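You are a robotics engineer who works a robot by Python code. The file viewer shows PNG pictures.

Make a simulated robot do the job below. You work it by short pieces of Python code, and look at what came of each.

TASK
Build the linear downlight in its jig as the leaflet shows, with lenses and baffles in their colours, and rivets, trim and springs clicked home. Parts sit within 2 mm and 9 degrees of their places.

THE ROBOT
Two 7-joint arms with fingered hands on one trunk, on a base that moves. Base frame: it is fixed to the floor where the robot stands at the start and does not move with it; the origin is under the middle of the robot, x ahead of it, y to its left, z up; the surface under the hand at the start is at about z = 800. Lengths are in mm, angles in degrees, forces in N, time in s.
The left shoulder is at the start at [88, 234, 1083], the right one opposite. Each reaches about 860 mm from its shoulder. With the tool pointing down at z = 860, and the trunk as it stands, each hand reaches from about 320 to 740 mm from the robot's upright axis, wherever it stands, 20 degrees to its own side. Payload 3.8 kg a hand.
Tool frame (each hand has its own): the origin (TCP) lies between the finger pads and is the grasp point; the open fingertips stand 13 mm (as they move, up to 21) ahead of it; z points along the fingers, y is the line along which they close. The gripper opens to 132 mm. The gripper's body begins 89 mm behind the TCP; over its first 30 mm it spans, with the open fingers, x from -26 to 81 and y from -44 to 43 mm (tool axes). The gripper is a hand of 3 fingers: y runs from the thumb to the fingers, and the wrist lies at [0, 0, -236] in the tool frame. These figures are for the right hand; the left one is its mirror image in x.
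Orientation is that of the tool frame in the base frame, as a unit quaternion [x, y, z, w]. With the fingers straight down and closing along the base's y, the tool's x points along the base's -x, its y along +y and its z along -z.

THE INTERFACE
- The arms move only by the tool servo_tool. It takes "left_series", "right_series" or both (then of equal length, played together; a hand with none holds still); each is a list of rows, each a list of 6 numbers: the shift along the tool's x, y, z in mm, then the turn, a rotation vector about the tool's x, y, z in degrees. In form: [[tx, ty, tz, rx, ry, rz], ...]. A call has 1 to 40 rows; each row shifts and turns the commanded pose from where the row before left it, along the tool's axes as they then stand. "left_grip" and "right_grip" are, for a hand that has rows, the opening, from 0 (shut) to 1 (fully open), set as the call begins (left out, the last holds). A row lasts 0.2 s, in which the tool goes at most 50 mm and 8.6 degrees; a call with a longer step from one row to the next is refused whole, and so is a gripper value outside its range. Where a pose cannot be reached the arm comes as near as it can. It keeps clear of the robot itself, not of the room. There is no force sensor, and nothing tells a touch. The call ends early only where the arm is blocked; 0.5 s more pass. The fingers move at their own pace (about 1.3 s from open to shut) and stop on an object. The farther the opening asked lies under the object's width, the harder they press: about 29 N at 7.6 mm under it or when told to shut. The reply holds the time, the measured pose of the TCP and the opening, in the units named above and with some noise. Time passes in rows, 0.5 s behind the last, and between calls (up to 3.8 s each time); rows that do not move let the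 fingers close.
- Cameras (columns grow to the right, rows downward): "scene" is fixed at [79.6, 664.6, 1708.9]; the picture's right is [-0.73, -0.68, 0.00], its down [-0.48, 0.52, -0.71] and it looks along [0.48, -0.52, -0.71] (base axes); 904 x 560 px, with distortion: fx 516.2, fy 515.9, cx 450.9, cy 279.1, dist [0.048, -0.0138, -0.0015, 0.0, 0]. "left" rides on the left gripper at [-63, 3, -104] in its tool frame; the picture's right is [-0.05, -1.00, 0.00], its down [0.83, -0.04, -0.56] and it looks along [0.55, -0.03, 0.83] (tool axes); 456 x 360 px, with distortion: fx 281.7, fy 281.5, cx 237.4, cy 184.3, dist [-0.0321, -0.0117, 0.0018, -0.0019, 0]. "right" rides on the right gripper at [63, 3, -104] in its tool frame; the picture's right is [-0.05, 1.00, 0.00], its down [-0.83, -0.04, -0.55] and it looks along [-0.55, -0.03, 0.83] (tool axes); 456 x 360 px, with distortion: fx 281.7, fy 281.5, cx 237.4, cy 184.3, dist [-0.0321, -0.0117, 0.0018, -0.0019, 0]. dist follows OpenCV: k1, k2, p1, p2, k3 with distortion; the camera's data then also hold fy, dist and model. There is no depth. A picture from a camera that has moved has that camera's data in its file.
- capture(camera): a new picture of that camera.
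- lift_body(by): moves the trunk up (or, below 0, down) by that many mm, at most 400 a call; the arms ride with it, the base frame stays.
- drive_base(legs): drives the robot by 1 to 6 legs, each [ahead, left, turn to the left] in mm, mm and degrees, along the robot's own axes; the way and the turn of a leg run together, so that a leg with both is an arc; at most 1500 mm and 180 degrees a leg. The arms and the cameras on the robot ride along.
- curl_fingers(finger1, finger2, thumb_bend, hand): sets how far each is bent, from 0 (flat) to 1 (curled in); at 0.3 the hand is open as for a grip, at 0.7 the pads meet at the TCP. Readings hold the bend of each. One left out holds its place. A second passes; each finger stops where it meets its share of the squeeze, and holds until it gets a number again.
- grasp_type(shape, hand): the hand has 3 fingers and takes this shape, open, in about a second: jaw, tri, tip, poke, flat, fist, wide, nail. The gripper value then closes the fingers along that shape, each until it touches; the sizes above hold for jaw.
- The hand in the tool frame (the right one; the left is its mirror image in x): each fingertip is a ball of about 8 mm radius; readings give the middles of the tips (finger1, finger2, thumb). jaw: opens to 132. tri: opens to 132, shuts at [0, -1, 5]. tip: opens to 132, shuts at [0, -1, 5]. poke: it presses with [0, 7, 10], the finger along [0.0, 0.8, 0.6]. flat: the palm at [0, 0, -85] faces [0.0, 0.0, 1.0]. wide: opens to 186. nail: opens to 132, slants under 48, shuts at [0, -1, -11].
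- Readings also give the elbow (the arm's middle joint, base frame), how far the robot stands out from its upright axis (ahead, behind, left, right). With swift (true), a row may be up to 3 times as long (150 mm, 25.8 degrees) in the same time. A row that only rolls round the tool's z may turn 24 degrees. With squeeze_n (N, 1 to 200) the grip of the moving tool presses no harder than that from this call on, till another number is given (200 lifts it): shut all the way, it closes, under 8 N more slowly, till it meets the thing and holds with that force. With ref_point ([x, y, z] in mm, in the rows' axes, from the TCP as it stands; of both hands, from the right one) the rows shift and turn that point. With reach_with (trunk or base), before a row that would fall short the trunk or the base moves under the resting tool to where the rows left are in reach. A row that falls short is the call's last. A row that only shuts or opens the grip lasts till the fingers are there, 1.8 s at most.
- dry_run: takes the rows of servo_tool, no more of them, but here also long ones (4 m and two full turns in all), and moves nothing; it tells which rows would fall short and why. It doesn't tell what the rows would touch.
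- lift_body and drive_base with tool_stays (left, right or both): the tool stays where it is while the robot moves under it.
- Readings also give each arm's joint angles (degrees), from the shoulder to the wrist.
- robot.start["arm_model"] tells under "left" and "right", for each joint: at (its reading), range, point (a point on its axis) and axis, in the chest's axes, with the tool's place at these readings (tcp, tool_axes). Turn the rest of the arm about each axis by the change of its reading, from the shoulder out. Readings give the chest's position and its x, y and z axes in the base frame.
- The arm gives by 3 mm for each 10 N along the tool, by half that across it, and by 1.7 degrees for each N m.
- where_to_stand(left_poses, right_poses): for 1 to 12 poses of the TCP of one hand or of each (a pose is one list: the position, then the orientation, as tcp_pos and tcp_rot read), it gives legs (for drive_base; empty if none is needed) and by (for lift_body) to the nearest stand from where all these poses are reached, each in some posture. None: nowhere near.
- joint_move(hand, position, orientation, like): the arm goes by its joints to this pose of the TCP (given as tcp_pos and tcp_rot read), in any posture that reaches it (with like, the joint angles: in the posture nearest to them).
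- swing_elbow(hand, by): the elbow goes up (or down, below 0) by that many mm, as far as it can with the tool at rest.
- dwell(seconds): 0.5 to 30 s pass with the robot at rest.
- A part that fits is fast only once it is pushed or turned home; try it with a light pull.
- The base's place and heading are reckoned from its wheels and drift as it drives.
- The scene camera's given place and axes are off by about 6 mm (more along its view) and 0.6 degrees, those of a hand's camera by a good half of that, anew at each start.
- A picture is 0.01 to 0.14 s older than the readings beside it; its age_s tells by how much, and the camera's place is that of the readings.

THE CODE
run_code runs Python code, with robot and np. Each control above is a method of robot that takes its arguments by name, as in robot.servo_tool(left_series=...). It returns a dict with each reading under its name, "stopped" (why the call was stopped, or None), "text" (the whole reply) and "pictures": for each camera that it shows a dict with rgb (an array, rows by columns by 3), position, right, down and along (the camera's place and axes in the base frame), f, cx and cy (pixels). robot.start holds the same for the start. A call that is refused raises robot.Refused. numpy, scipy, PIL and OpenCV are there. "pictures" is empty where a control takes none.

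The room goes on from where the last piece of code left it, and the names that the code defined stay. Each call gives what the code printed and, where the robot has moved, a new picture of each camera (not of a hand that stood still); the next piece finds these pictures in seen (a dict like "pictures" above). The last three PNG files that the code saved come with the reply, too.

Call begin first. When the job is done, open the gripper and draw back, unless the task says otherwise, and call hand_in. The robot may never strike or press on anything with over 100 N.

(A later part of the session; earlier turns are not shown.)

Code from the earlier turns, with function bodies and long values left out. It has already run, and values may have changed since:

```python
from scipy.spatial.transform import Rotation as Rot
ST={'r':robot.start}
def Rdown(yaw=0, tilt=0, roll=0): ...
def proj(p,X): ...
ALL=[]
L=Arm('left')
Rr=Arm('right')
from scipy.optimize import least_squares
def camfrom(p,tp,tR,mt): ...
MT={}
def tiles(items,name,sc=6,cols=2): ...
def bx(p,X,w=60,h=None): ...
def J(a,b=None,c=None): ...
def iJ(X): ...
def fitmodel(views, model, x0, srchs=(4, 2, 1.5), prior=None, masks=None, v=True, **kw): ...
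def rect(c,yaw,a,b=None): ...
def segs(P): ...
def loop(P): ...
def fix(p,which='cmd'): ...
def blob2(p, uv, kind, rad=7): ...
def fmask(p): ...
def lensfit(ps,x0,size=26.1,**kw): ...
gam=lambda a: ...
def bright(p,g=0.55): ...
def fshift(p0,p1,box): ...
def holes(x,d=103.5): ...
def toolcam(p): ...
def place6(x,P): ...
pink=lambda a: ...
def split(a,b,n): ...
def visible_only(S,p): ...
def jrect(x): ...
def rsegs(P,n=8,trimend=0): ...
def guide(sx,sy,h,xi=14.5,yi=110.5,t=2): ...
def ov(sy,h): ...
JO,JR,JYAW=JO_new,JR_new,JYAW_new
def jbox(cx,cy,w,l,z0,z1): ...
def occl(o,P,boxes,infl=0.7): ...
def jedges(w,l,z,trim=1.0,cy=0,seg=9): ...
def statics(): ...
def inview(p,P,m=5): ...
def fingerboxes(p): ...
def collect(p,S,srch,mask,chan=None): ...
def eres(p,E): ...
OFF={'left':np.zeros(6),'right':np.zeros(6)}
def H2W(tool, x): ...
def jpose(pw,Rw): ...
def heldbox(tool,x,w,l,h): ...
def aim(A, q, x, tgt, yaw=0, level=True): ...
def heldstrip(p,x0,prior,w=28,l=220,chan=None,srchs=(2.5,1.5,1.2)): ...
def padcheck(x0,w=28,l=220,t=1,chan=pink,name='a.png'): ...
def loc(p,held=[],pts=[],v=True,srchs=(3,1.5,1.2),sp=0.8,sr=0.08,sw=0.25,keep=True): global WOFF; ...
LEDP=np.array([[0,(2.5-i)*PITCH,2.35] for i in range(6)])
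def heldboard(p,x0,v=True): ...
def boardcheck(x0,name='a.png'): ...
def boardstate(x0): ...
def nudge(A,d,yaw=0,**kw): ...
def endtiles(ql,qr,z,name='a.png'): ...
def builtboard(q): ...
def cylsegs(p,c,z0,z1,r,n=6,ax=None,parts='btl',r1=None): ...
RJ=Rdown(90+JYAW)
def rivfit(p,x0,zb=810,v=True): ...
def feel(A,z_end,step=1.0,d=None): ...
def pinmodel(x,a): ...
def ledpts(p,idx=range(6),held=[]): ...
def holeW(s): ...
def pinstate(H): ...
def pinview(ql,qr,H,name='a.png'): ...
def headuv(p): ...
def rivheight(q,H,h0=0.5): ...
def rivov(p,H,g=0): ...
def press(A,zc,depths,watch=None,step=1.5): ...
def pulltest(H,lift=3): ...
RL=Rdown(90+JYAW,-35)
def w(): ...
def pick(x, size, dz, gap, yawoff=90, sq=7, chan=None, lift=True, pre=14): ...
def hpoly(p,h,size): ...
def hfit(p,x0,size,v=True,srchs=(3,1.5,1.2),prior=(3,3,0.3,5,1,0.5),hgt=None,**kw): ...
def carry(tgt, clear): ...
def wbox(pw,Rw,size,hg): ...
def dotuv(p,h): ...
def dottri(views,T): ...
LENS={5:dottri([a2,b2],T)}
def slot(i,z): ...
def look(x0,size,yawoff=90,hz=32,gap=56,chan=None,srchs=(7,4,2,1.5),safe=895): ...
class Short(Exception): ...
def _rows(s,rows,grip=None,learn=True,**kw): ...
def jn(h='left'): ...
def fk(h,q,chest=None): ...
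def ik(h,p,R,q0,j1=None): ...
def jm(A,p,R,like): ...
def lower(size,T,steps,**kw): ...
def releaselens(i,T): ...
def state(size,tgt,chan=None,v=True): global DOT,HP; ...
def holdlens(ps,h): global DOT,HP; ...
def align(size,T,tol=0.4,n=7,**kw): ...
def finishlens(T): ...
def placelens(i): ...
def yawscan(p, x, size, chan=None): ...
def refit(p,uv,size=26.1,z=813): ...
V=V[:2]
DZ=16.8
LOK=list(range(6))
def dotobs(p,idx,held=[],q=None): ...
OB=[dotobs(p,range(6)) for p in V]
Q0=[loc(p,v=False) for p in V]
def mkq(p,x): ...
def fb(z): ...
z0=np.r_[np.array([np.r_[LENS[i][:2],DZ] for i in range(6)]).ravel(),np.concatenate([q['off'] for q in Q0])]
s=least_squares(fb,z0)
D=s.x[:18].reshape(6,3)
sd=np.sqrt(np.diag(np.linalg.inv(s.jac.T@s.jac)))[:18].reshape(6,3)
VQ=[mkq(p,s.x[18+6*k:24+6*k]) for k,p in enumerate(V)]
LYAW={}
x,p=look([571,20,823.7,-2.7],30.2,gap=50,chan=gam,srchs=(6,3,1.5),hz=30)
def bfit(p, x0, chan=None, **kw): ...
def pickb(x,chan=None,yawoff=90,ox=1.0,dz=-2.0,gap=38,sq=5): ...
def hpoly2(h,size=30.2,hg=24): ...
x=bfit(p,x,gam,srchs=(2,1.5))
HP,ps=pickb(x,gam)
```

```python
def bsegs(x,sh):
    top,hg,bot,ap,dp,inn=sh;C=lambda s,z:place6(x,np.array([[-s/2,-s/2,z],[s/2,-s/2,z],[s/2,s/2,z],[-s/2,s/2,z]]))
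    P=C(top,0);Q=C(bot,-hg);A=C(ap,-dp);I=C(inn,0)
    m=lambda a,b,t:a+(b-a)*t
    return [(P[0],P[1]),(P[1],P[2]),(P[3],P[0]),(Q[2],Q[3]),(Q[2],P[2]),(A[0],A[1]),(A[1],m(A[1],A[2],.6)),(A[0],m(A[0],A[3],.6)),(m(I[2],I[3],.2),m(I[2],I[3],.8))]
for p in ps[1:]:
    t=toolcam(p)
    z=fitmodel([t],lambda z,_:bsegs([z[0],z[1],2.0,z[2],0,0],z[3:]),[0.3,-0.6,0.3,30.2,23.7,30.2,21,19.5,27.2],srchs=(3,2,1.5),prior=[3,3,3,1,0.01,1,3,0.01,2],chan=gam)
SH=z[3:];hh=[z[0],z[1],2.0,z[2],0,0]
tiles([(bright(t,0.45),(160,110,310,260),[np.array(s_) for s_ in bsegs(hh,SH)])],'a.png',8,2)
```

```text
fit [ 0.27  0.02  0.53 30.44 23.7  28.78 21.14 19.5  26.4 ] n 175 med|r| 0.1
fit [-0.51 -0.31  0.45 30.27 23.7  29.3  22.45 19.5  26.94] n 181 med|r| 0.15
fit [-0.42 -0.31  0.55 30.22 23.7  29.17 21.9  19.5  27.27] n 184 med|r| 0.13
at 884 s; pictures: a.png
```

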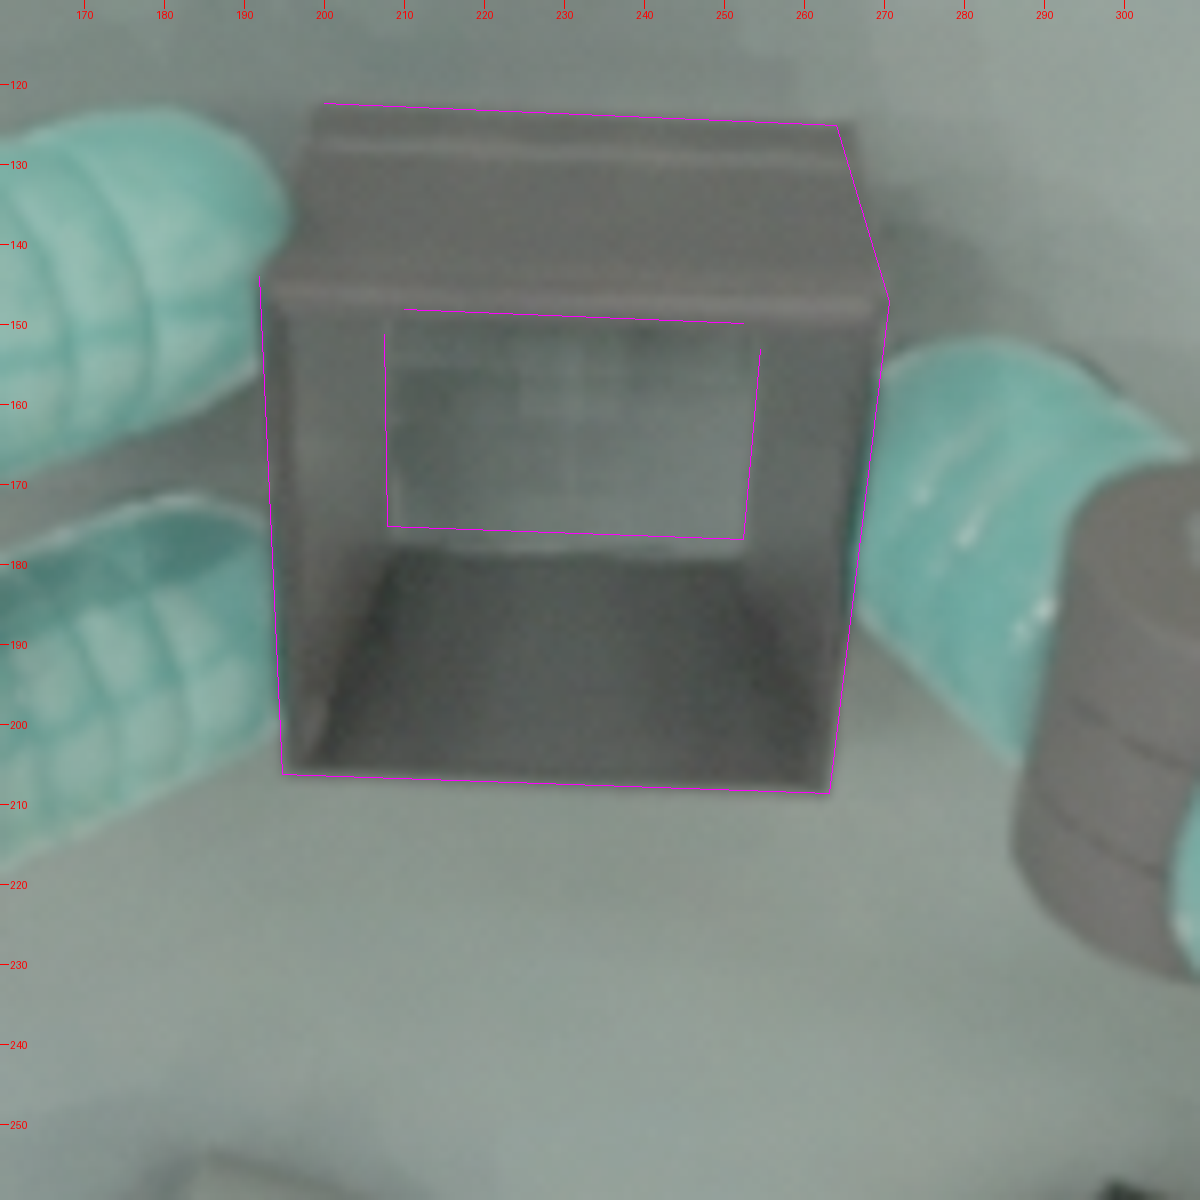

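```python
def bsegs(x,sh):
    top,hg,bot,ap,dp,inn=sh;C=lambda s,z:place6(x,np.array([[-s/2,-s/2,z],[s/2,-s/2,z],[s/2,s/2,z],[-s/2,s/2,z]]))
    P=C(top,0);Q=C(bot,-hg);A=C(ap,-dp);I=C(inn,0)
    m=lambda a,b,t:a+(b-a)*t
    return [(P[0],P[1]),(P[1],P[2]),(P[3],P[0]),(Q[2],Q[3]),(A[0],A[1]),(A[1],m(A[1],A[2],.6)),(A[0],m(A[0],A[3],.6)),(m(I[2],I[3],.2),m(I[2],I[3],.8))]
for p in ps[1:]:
    t=toolcam(p)
    z=fitmodel([t],lambda z,_:bsegs([z[0],z[1],z[9],z[2],0,0],z[3:9]),[0,-0.3,0.5,30.2,22,30.2,21.6,17,27.2,2.0],srchs=(2,1.5,1.2),prior=[3,3,3,0.01,2,0.01,3,3,2,1],chan=gam)
hh=[z[0],z[1],z[9],z[2],0,0]
tiles([(bright(t,0.45),(160,110,310,260),[np.array(s_) for s_ in bsegs(hh,z[3:9])])],'a.png',8,2)
```

```text
fit [ 0.24  0.6   0.54 30.2  21.27 30.2  20.22 15.12 26.12  2.88] n 185 med|r| 0.1
fit [-0.52 -0.2   0.52 30.2  22.44 30.2  21.79 16.61 26.97  2.18] n 180 med|r| 0.14
fit [-0.45 -0.19  0.66 30.2  22.21 30.2  21.36 16.51 27.18  2.15] n 194 med|r| 0.13
at 884 s; pictures: a.png
```

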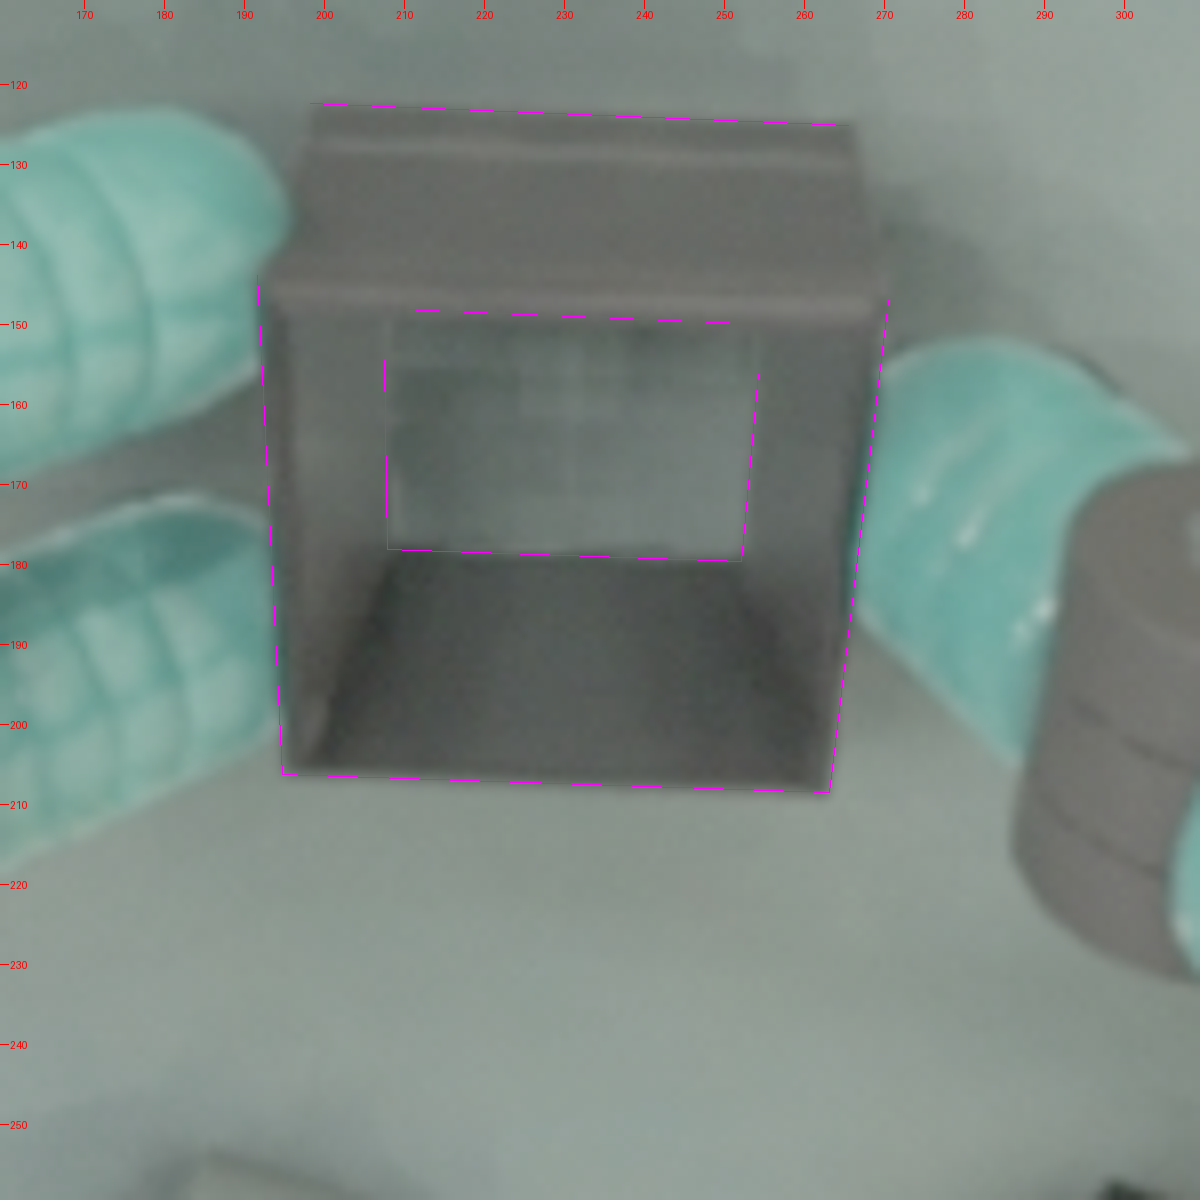

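```python
SH=np.array([30.2,22.2,30.2,21.4,16.5,27.2]);HP=np.array([-0.45,-0.19,2.15,0.6,0,0])
def bhfit(p,x0,chan=None,prior=(2,2,0.1,3,0.5,0.5),srchs=(2,1.5,1.2),v=False):
    return fitmodel([toolcam(p)],lambda x,_:bsegs(x,SH),np.array(x0,float),srchs=srchs,prior=prior,v=v,**({} if chan is None else dict(chan=chan)))
def dotpts(p,held): return [(J(LENS[i]),u) for i,u in dotobs(p,LOK,held).items()]
def bstate(T,chan=None,v=True,refit=True):
    global HP
    p=fix(L.snap());hn=bhfit(p,HP,chan)
    if refit:HP=hn
    hb=heldbox((p['cmd'][0]+OFF['left'][:3],p['cmd'][1]),HP,32,32,SH[1]+1)
    pts=dotpts(p,[hb]);q=loc(p,held=[hb],pts=pts,v=False);OFF['left']=q['off']*[1,1,0.5,0,0,1]
    pw,Rw=H2W(q['tool'],HP);j=jpose(pw,Rw);bot=iJ(pw+Rw.apply([0,0,-SH[1]]))
    d=np.r_[bot[:2]-T[:2],bot[2]-T[2],j[3]-T[3],j[4:]]
    if v:print('err',d,'| HP',hn,'| off',q['off'][:3],len(pts))
    return q,d
def btarget(i): return np.r_[LENS[i][0],LENS[i][1]-0.1,LENS[i][2]-1.1,LYAW[i]]   # lens top centre, yaw
T=btarget(5)
carry(T[:3]+[0,0,SH[1]],14);jn()
q,d=bstate(T,gam,refit=False)
nudge(L,[-d[0],-d[1],5-d[2]],yaw=-d[3],step=4)
Rr.go([575,0,935],RL,q=True);Rr.go(J(0,T[1]-62,38),RL,step=25)
q,d=bstate(T,gam,refit=False)
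pb=fix(Rr.snap(0));hb=heldbox(q['tool'],HP,32,32,24)
b=loc(pb,held=[hb])
pw,Rw=H2W(q['tool'],HP)
tiles([(bright(toolcam(q),0.45),(140,90,330,280),[np.array(s_) for s_ in bsegs(HP,SH)]),(bright(b,0.45),bx(b,pw-[0,0,10],95),wbox(pw,Rw,30.2,SH[1]))],'a.png',5,2)
```

```text
[79.3, 96.8, -43.9, 139.0, -79.7, 87.3, 62.0] [416.6, 449.2, 1127.6]
err [ 1.31  0.04 14.05 -0.53 -0.03 -0.  ] | HP [-0.49 -0.44  2.14  0.67  1.09 -1.17] | off [ 1.23 -0.03  0.03] 1
r cmd [561.54 126.69 869.65] meas-cmd [1.36 0.31 0.55] rot [-0.1   0.09 -0.16] gap 131.3 t 892.4
err [-0.07  0.31  5.51  0.02  0.   -0.01] | HP [-0.03 -0.35  2.3   1.09 -0.2   0.41] | off [1.17 0.28 0.54] 1
loc r [ 1.13 -0.28 -0.21 -0.03  0.02  0.06] wood [0.25 0.09 0.01] sd [0.1  0.16 0.12] n 368 med 0.09
at 893 s; pictures: scene, right, left, a.png
```

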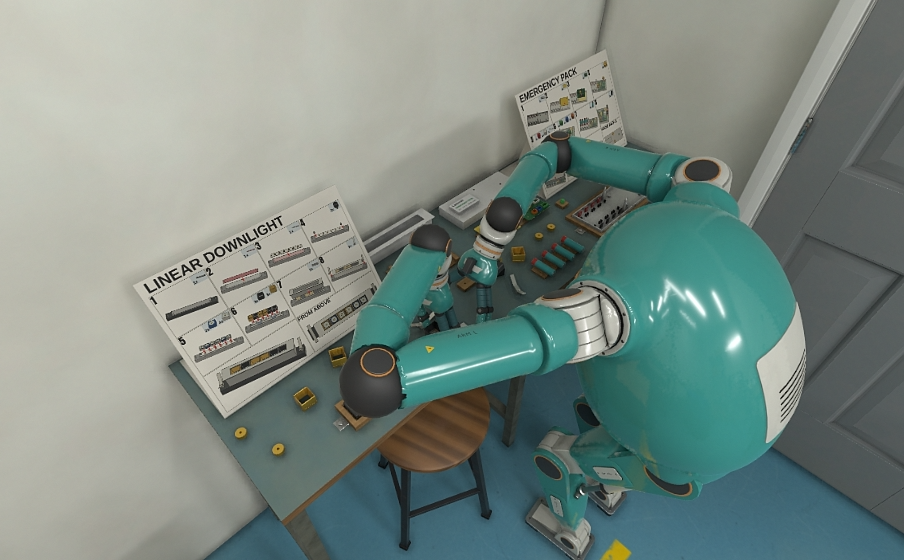

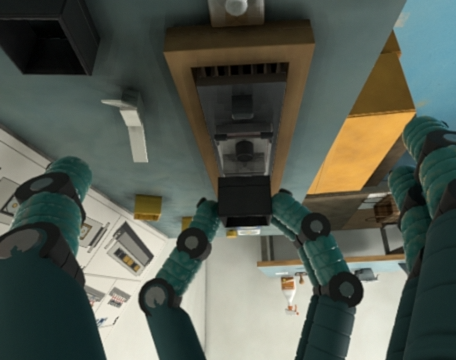

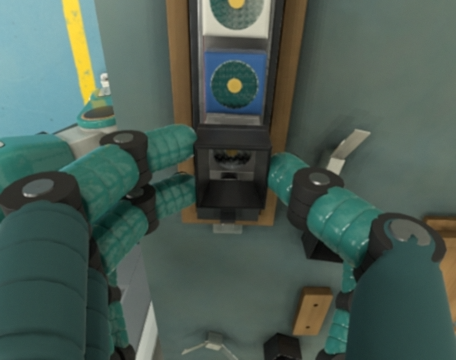

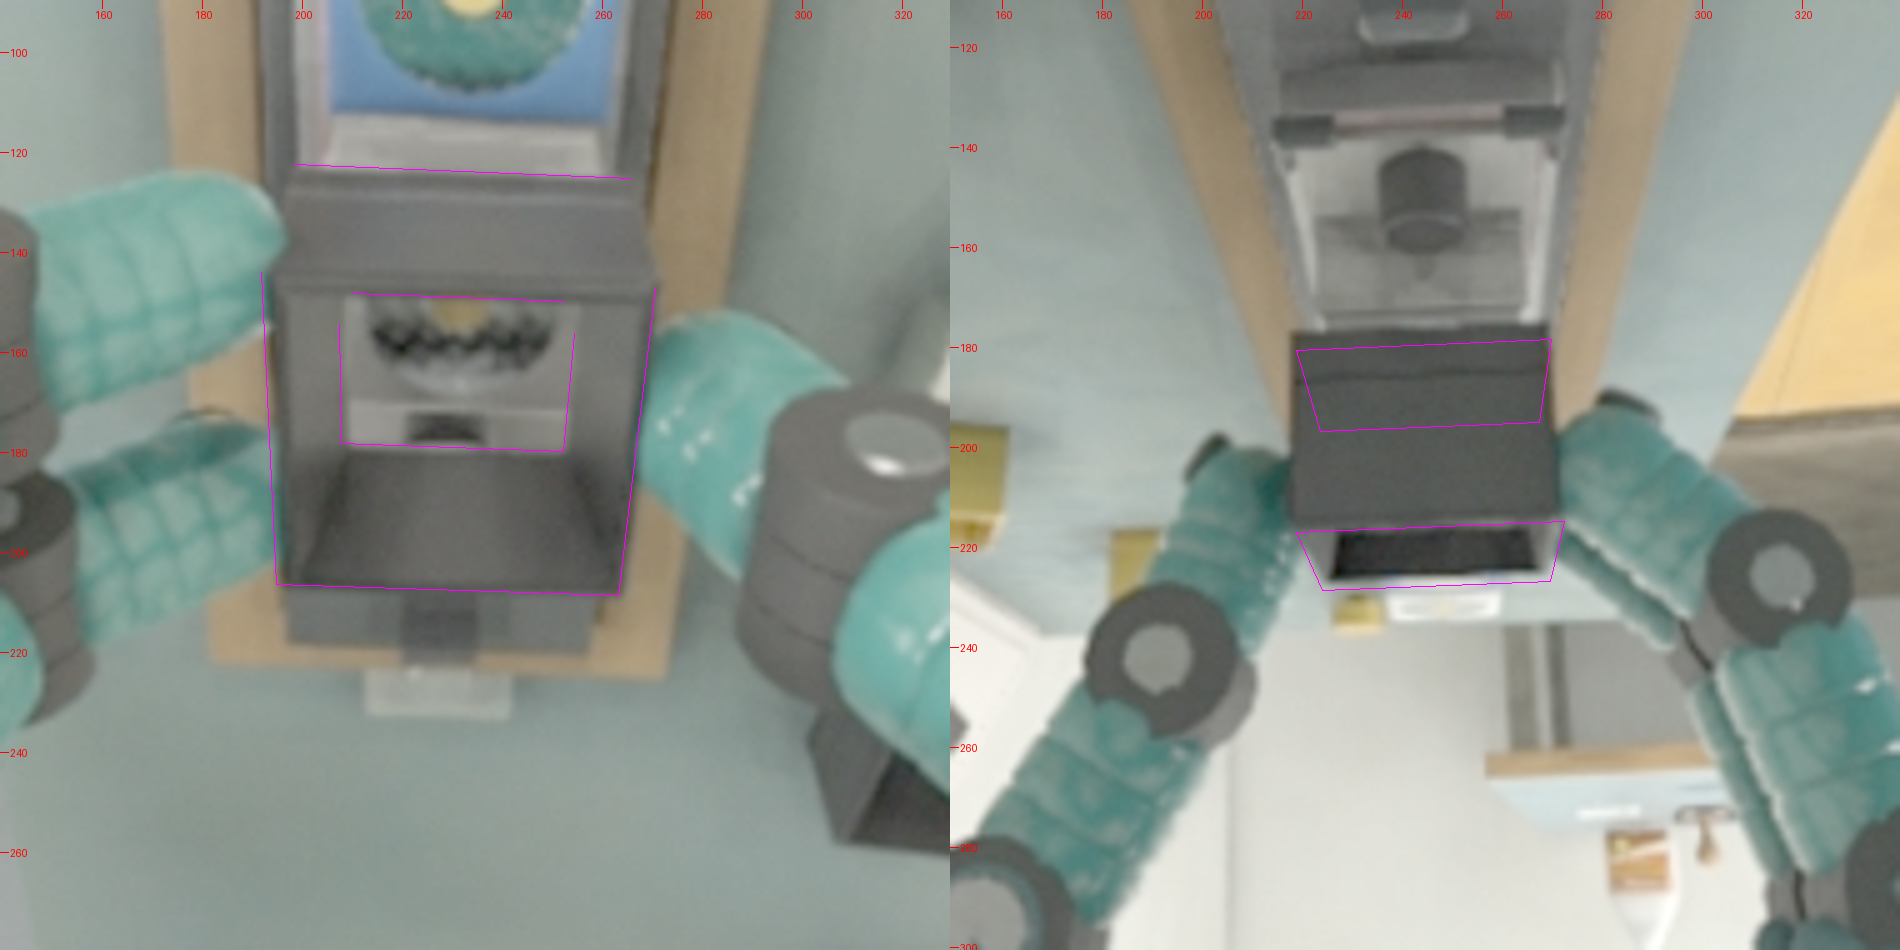

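```python
def two(z,v_):
    x=z[:6];sh=[z[6],z[7],z[8],z[9],z[10],z[11]]
    W=lambda P:H2W(q['tool'],np.r_[P,0,0,0])[0]
    if v_['hand']=='left': S=bsegs(x,sh)
    else:
        C=lambda s,zz:place6(x,np.array([[-s/2,-s/2,zz],[s/2,-s/2,zz],[s/2,s/2,zz],[-s/2,s/2,zz]]))
        P=C(sh[0],0);Q=C(sh[2],-sh[1]);m=lambda a,b,t:a+(b-a)*t
        S=[(Q[0],Q[1]),(P[0],P[1]),(Q[0],P[0]),(Q[1],P[1]),(P[2],P[3]),(P[1],P[2]),(P[3],P[0])]
    return [(W(a),W(b_)) for a,b_ in S]
z=fitmodel([q,b],two,[-0.1,-0.8,1.2,0.8,0,0,30.4,23.2,30.6,21.6,17,27.3],srchs=(2.5,1.5,1.2),prior=[2,2,2,3,0.5,0.5,1,2,1,2,2,1],chan=gam)
tiles([(bright(q,0.45),(170,100,290,220),[np.array(s_) for s_ in two(z,q)]),(bright(b,0.45),bx(b,pw-[0,0,10],60),[np.array(s_) for s_ in two(z,b)])],'a.png',8,2)
```

```text
fit [-0.04 -0.91  1.25  1.06 -1.06  0.28 30.55 23.29 30.27 21.43 16.63 27.04] n 307 med|r| 0.14
at 893 s; pictures: a.png
```

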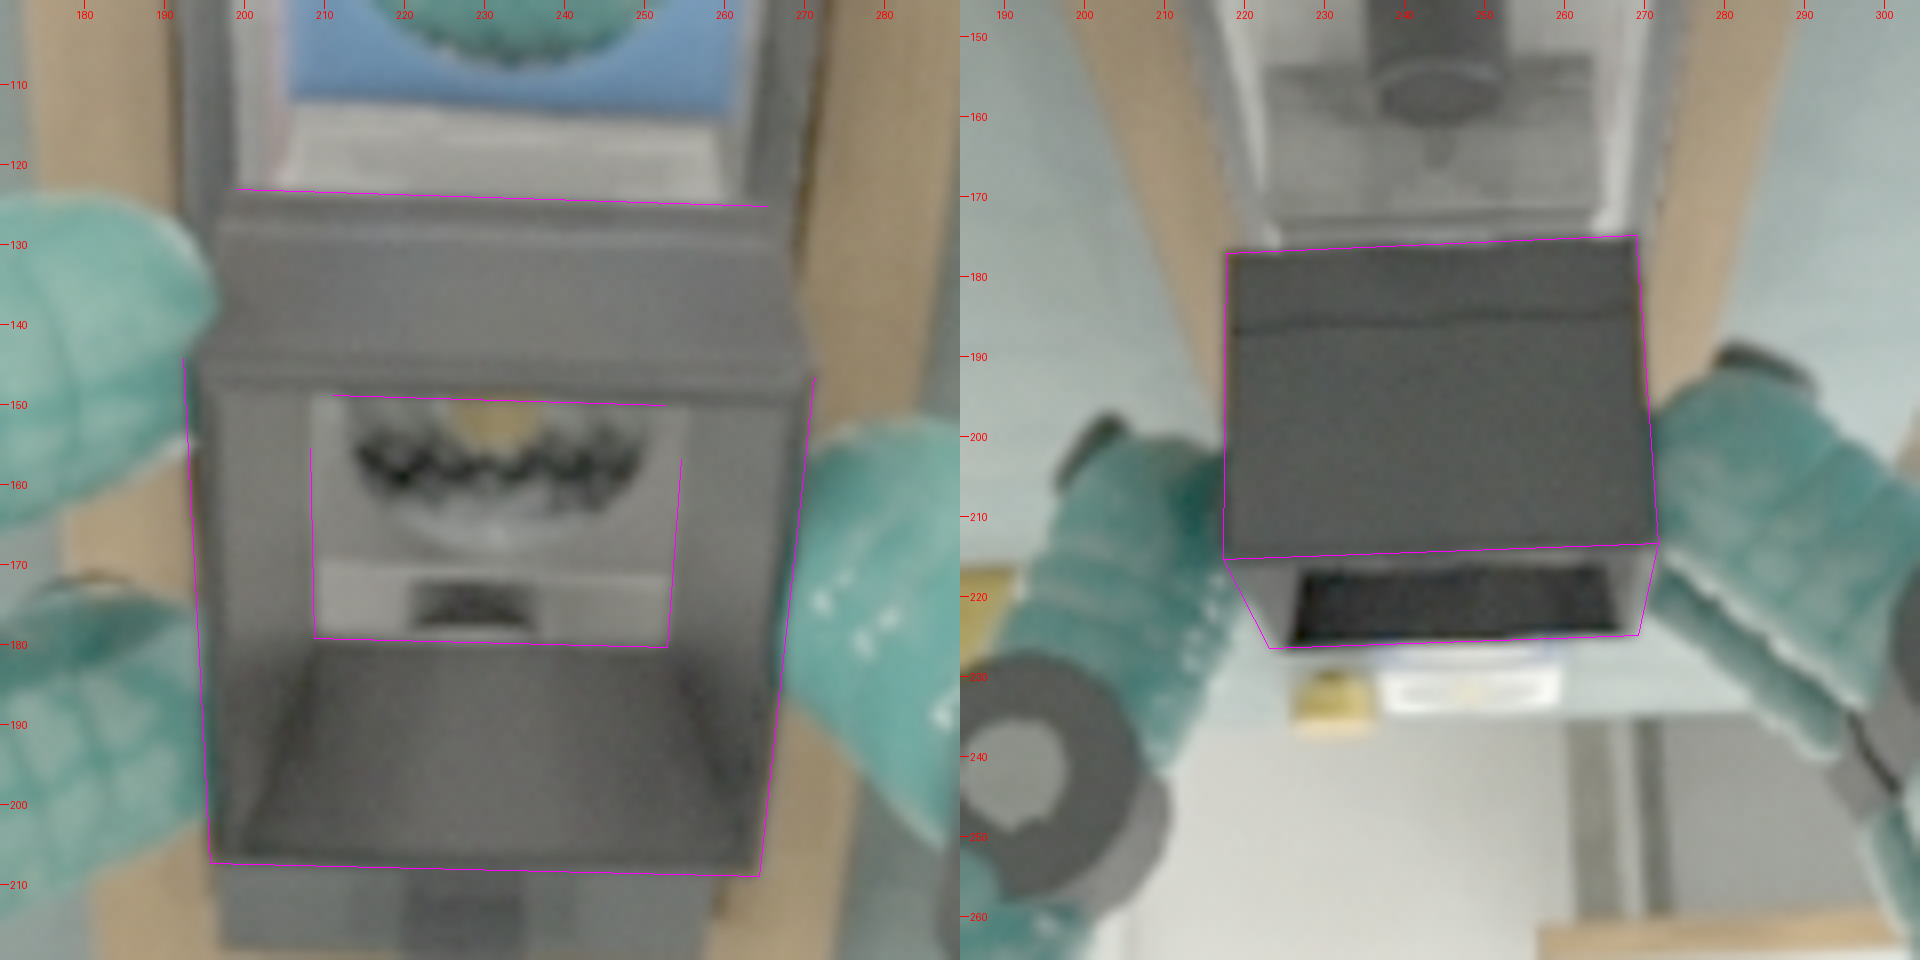

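```python
z2=fitmodel([q,b],two,np.r_[z[:4],0,0,z[6:]],srchs=(1.5,1.2),prior=[2,2,2,3,0.02,0.5,1,2,1,2,2,1],chan=gam)
for zz in (z,z2):
    print('bottom centre',place6(zz[:6],[0,0,-zz[7]]))
    SH=zz[6:]
    for p in ps[1:]+[q]:
        hh=bhfit(p,[-0.3,-0.8,zz[2],0.6,0,0],gam,prior=(2,2,0.02,3,2,1));print('   ',hh,place6(hh,[0,0,-zz[7]]))
```

```text
fit [-0.04 -0.89  1.26  1.05 -1.1   0.25 30.55 23.32 30.27 21.44 16.73 27.01] n 301 med|r| 0.14
bottom centre [ -0.16  -1.34 -22.04]
    [ 0.42 -1.02  0.6   0.64 -0.32  0.02] [  0.41  -1.15 -22.69]
    [-0.52 -0.73  1.24  0.85 -0.6  -0.95] [ -0.13  -0.98 -22.05]
    [-0.47 -0.87  0.87  0.67 -0.78 -0.52] [ -0.26  -1.19 -22.42]
    [-0.02 -0.9   1.24  1.13 -1.11  0.34] [ -0.16  -1.35 -22.04]
bottom centre [ -0.15  -1.34 -22.05]
    [ 0.42 -0.99  0.64  0.67 -0.38 -0.02] [  0.43  -1.15 -22.68]
    [-0.52 -0.71  1.25  0.86 -0.69 -0.99] [ -0.12  -0.99 -22.06]
    [-0.47 -0.85  0.89  0.68 -0.87 -0.51] [ -0.26  -1.2  -22.42]
    [-0.02 -0.89  1.26  1.12 -1.17  0.33] [ -0.16  -1.37 -22.05]
at 893 s; pictures: none, as the robot has not moved
```

```python
SH=z[6:].copy();HP=z[:6].copy()
def balign(T,chan,tol=0.35,n=7):
    for k in range(n):
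        q,d=bstate(T,chan)
        e=np.hypot(d[0],d[1])
        if max(abs(d[:2]))<tol and abs(d[3])<0.6:break
        g=0.6 if e<1.2 else 0.9
        if k<n-1:nudge(L,[-g*d[0],-g*d[1],0],yaw=-d[3] if abs(d[3])>0.4 else 0)
    return q,d
q,d=bstate(T,gam)
nudge(L,[-0.8*d[0],-0.8*d[1],1.5-d[2]],yaw=-d[3],step=2)
q,d=balign(T,gam)
A=[q];Bs=[fix(Rr.snap(0))]
assert max(abs(d[:2]))<0.5
for dz in (-2,-1.5,-1.5):
    nudge(L,[0,0,dz],step=1);q,d=bstate(T,gam);A.append(q);Bs.append(fix(Rr.snap(0)))
tiles([(bright(a,0.45),(180,110,280,210)) for a in A]+[(bright(b_,0.45),bx(b,J(T[:3])+[0,0,8],50)) for b_ in Bs],'a.png',5,4)
```

```text
err [ 0.24 -0.81  3.47  0.59 -1.13  0.28] | HP [-0.02 -0.94  1.18  1.13 -1.12  0.29] | off [1.17 0.36 0.55] 1
err [ 0.2  -0.64  1.35  0.18 -1.    0.3 ] | HP [-0.   -0.96  1.15  1.25 -1.01  0.31] | off [ 1.31 -0.15  0.44] 1
err [-0.5   0.04  1.26  0.03 -0.98  0.31] | HP [ 0.02 -0.98  1.1   1.08 -0.99  0.32] | off [0.73 0.18 0.39] 1
err [-0.42  0.07  1.25  0.09 -1.    0.25] | HP [ 0.02 -0.98  1.06  1.11 -1.01  0.24] | off [0.48 0.26 0.42] 1
err [-0.42  0.02  1.21  0.14 -1.    0.27] | HP [ 0.03 -1.    1.03  1.14 -1.01  0.26] | off [0.23 0.28 0.41] 1
err [-0.12  0.81  1.08 -0.38  1.36 -0.93] | HP [-0.17 -1.16  0.9   0.61  1.37 -0.9 ] | off [-0.01  0.3   0.41] 1
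err [ 0.61  0.05  0.92 -0.15  1.36 -0.78] | HP [-0.14 -1.27  0.71  0.87  1.36 -0.73] | off [0.67 0.09 0.44] 1
err [ 0.59 -0.01  0.87 -0.11  1.34 -0.89] | HP [-0.15 -1.28  0.68  0.91  1.34 -0.85] | off [0.98 0.07 0.41] 1
Traceback (most recent call last):
  File "code142", line 14, in <module>
    assert max(abs(d[:2]))<0.5
           ^^^^^^^^^^^^^^^^^^^
AssertionError
at 900 s; pictures: scene
```

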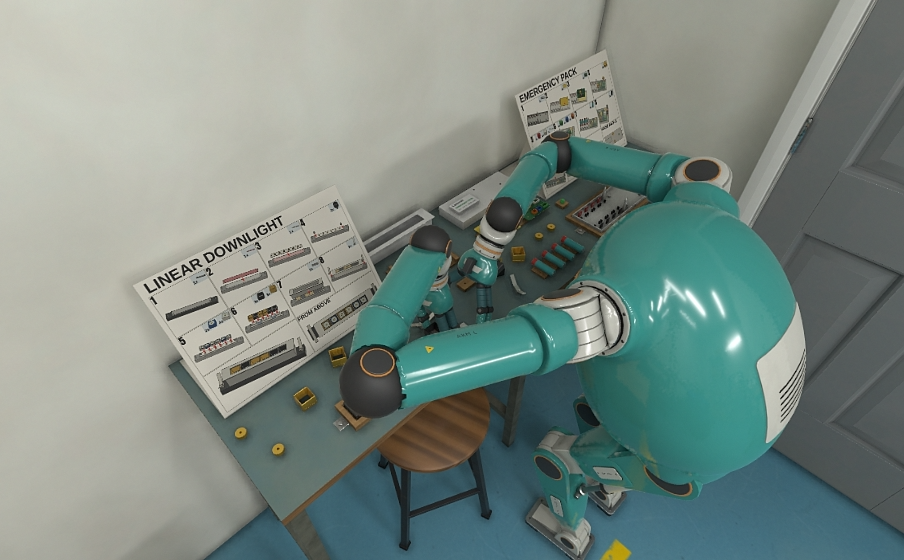

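```python
HZ=1.25
def bhfit(p,x0,chan=None,prior=(2,2,0.01,3,0.7,0.7),srchs=(2,1.5,1.2),v=False):
    x0=np.array(x0,float);x0[2]=HZ
    return fitmodel([toolcam(p)],lambda x,_:bsegs(x,SH),x0,srchs=srchs,prior=prior,v=v,**({} if chan is None else dict(chan=chan)))
q,d=bstate(T,gam)
pb=fix(Rr.snap(0));hb=heldbox(q['tool'],HP,32,32,24);b=loc(pb,held=[hb])
z3=fitmodel([q,b],two,np.r_[HP,SH],srchs=(2,1.5,1.2),prior=[2,2,2,3,1,1]+[0.001]*6,chan=gam)
pw,Rw=H2W(q['tool'],z3[:6]);print('bottom - target',iJ(pw+Rw.apply([0,0,-SH[1]]))-T[:3])
ls=[a for a in ALL[-8:] if a['hand']=='left']
tiles([(bright(ls[1],0.45),(170,100,290,220)),(bright(q,0.45),(170,100,290,220),[np.array(s_) for s_ in two(z3,q)]),(bright(b,0.45),bx(b,pw-[0,0,15],60),[np.array(s_) for s_ in two(z3,b)]+[loop(rect(J(T[:3]),JYAW+T[3],26.1))])],'a.png',5,3)
```

```text
err [ 0.58  0.26  1.43 -0.21  1.31 -0.83] | HP [-0.15 -1.01  1.24  0.82  1.31 -0.79] | off [0.98 0.08 0.42] 1
loc r [ 1.21 -0.36 -0.25 -0.03  0.03  0.08] wood [0.21 0.08 0.05] sd [0.1  0.16 0.12] n 360 med 0.09
fit [-0.15 -1.21  0.83  0.66  1.26 -0.71 30.55 23.29 30.27 21.43 16.63 27.04] n 290 med|r| 0.13
bottom - target [0.54 0.05 1.02]
at 900 s; pictures: scene, a.png
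```

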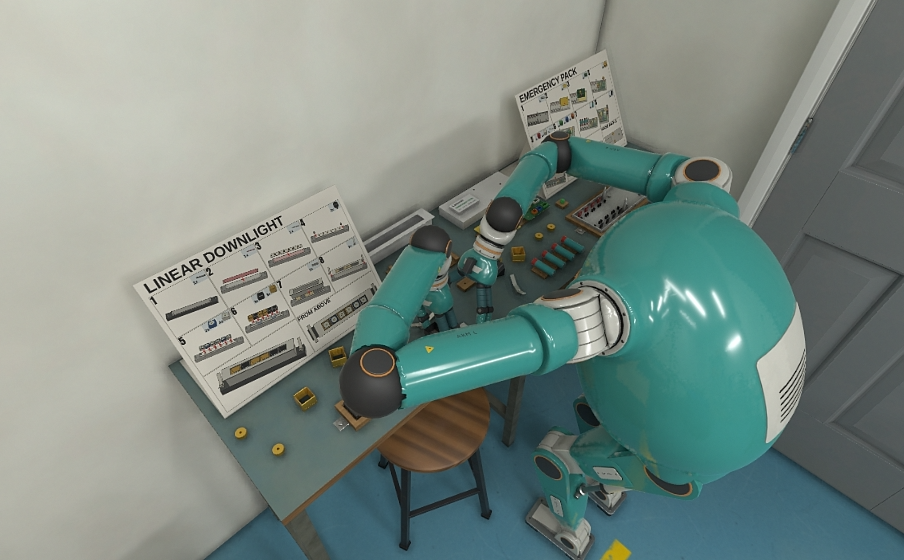

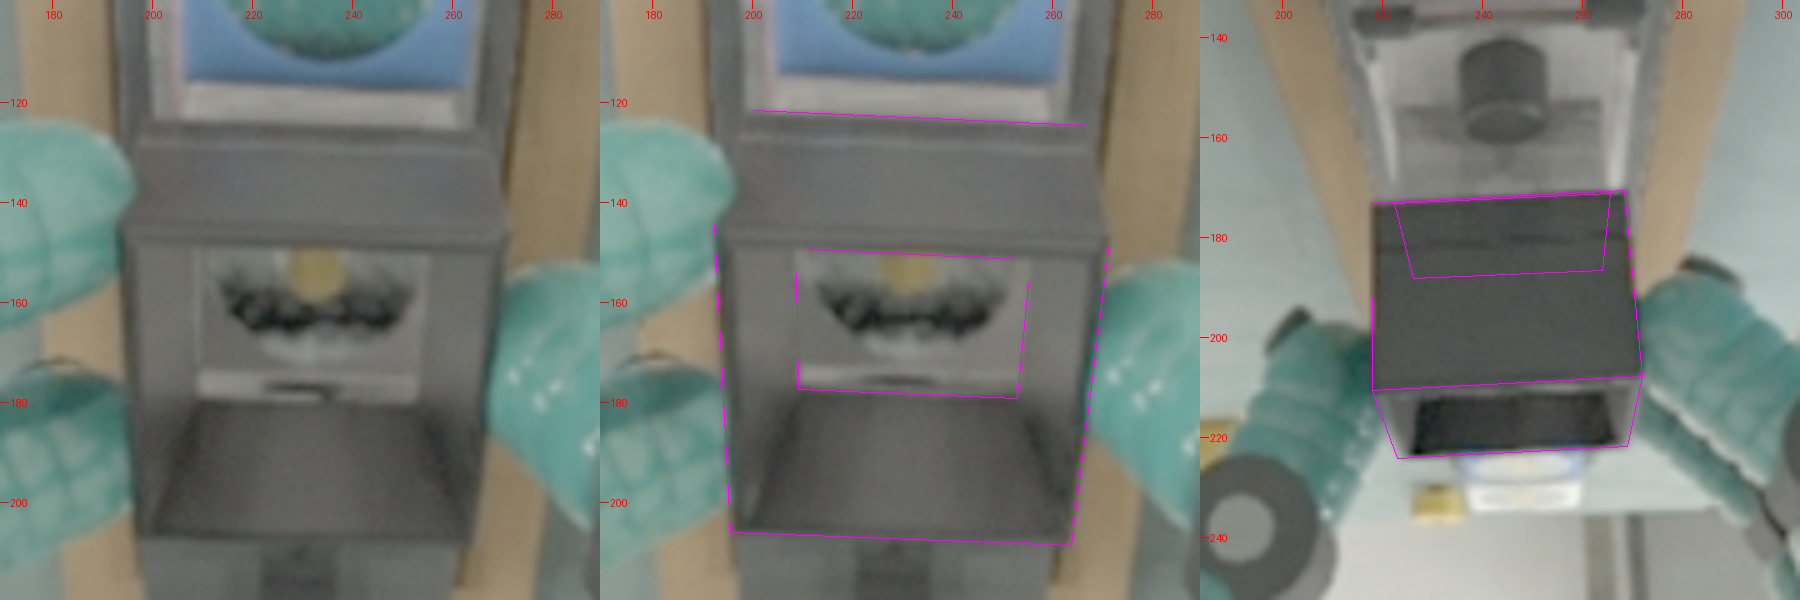

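```python
HZ=0.9
nudge(L,[-0.55,0,0]);q,d=bstate(T,gam)
A=[q];Bs=[fix(Rr.snap(0))]
for dz in (-2,-1.5,-1.5):
    nudge(L,[0,0,dz],step=1);q,d=bstate(T,gam);A.append(q);Bs.append(fix(Rr.snap(0)))
tiles([(bright(a,0.45),(180,110,280,210)) for a in A]+[(bright(b_,0.45),bx(b,J(T[:3])+[0,0,8],50)) for b_ in Bs],'a.png',5,4)
```

```text
err [ 0.57  0.11  1.08 -0.23  1.3  -0.87] | HP [-0.15 -1.17  0.9   0.81  1.32 -0.83] | off [1.51 0.07 0.41] 1
err [ 0.26 -0.35 -0.52  0.16 -1.49 -0.67] | HP [-0.06 -0.85  0.9   1.17 -1.48 -0.68] | off [1.21 0.44 0.81] 1
err [ 0.18 -0.39 -1.62  0.26 -1.49 -0.71] | HP [-0.09 -0.82  0.9   1.27 -1.48 -0.72] | off [1.14 0.38 1.21] 1
err [ 0.28 -0.45 -3.14  0.06 -1.71 -0.68] | HP [-0.06 -0.85  0.9   1.06 -1.69 -0.68] | off [1.22 0.43 1.18] 1
at 904 s; pictures: scene, left, a.png
```

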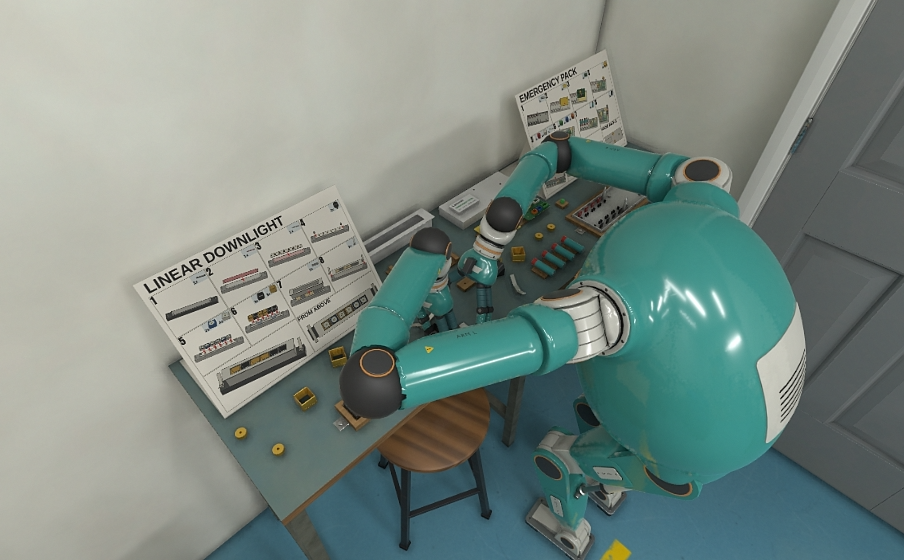

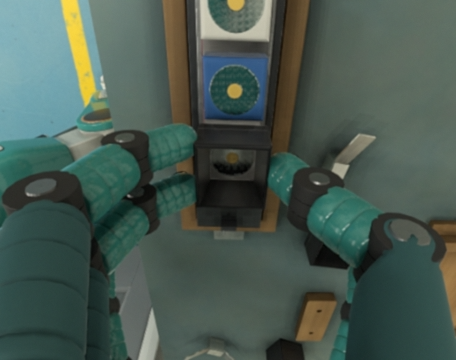

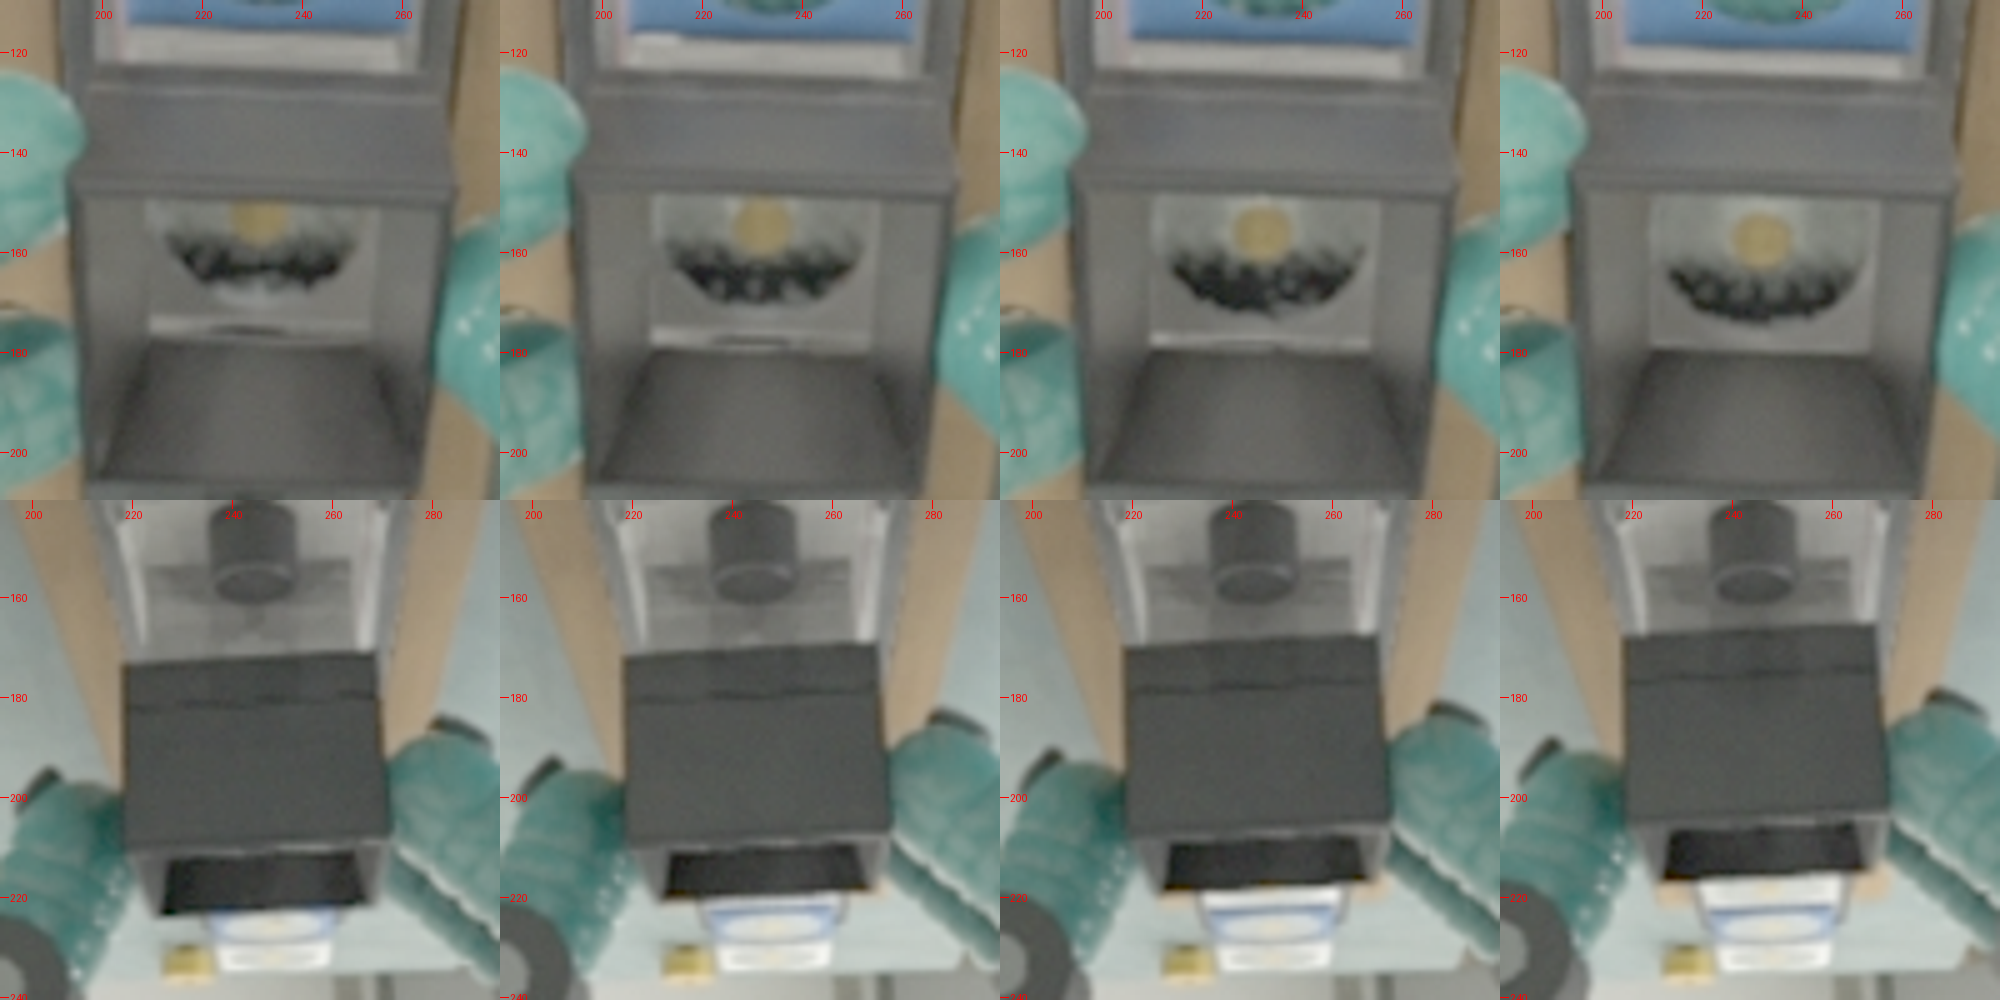

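```python
A=[];Bs=[]
for dz in (-1.2,-1.0,-0.9):
    nudge(L,[0,0.1,dz],step=1);q,d=bstate(T,gam);A.append(q);Bs.append(fix(Rr.snap(0)));print(ST['r']['left_finger_gap'])
L.grip(37,n=4);q,d=bstate(T,gam);A.append(q);Bs.append(fix(Rr.snap(0)))
b=loc(Bs[-1],held=[heldbox(q['tool'],HP,32,32,24)])
z3=fitmodel([q,b],two,np.r_[HP,SH],srchs=(3,1.5,1.2),prior=[2,2,2,3,1,1]+[0.001]*6,chan=gam)
pw,Rw=H2W(q['tool'],z3[:6]);print('top',jpose(pw,Rw),'bottom - target',iJ(pw+Rw.apply([0,0,-SH[1]]))-T[:3])
tiles([(bright(a,0.45),(180,110,280,210)) for a in A]+[(bright(b_,0.45),bx(b,J(T[:3])+[0,0,8],50)) for b_ in Bs],'a.png',5,4)
```

```text
err [ 0.33 -0.42 -5.08 -0.18 -1.41 -0.44] | HP [ 0.03 -0.93  0.9   0.83 -1.41 -0.44] | off [1.28 0.32 0.45] 1
27.8
err [ 0.34 -0.36 -5.55 -0.24 -0.47 -0.2 ] | HP [ 0.14 -1.18  0.9   0.79 -0.48 -0.18] | off [1.27 0.15 0.99] 1
27.9
err [ 0.32 -0.49 -5.77 -0.15 -0.41 -0.01] | HP [ 0.18 -1.26  0.9   0.86 -0.41 -0.  ] | off [ 1.28 -0.04  1.66] 1
27.9
gap 36.4 [[-12.3, 25.7, 5.0], [12.0, 25.7, 5.0], [0.3, -26.7, 3.9]]
err [ 0.23 -0.86 -6.55 -0.16 -0.32  0.53] | HP [ 0.34 -1.71  0.9   0.87 -0.33  0.54] | off [1.26 0.02 0.88] 1
loc r [ 1.17 -0.4  -0.17 -0.01  0.03  0.07] wood [0.2  0.09 0.04] sd [0.1  0.16 0.12] n 325 med 0.07
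fit [ 0.17 -1.08  2.21  0.86 -0.24  0.06 30.55 23.29 30.27 21.43 16.63 27.04] n 304 med|r| 0.19
top [  0.99 -79.9   33.88   0.13  -0.24   0.05] bottom - target [ 0.26 -0.19 -5.25]
at 910 s; pictures: scene, left, a.png
```

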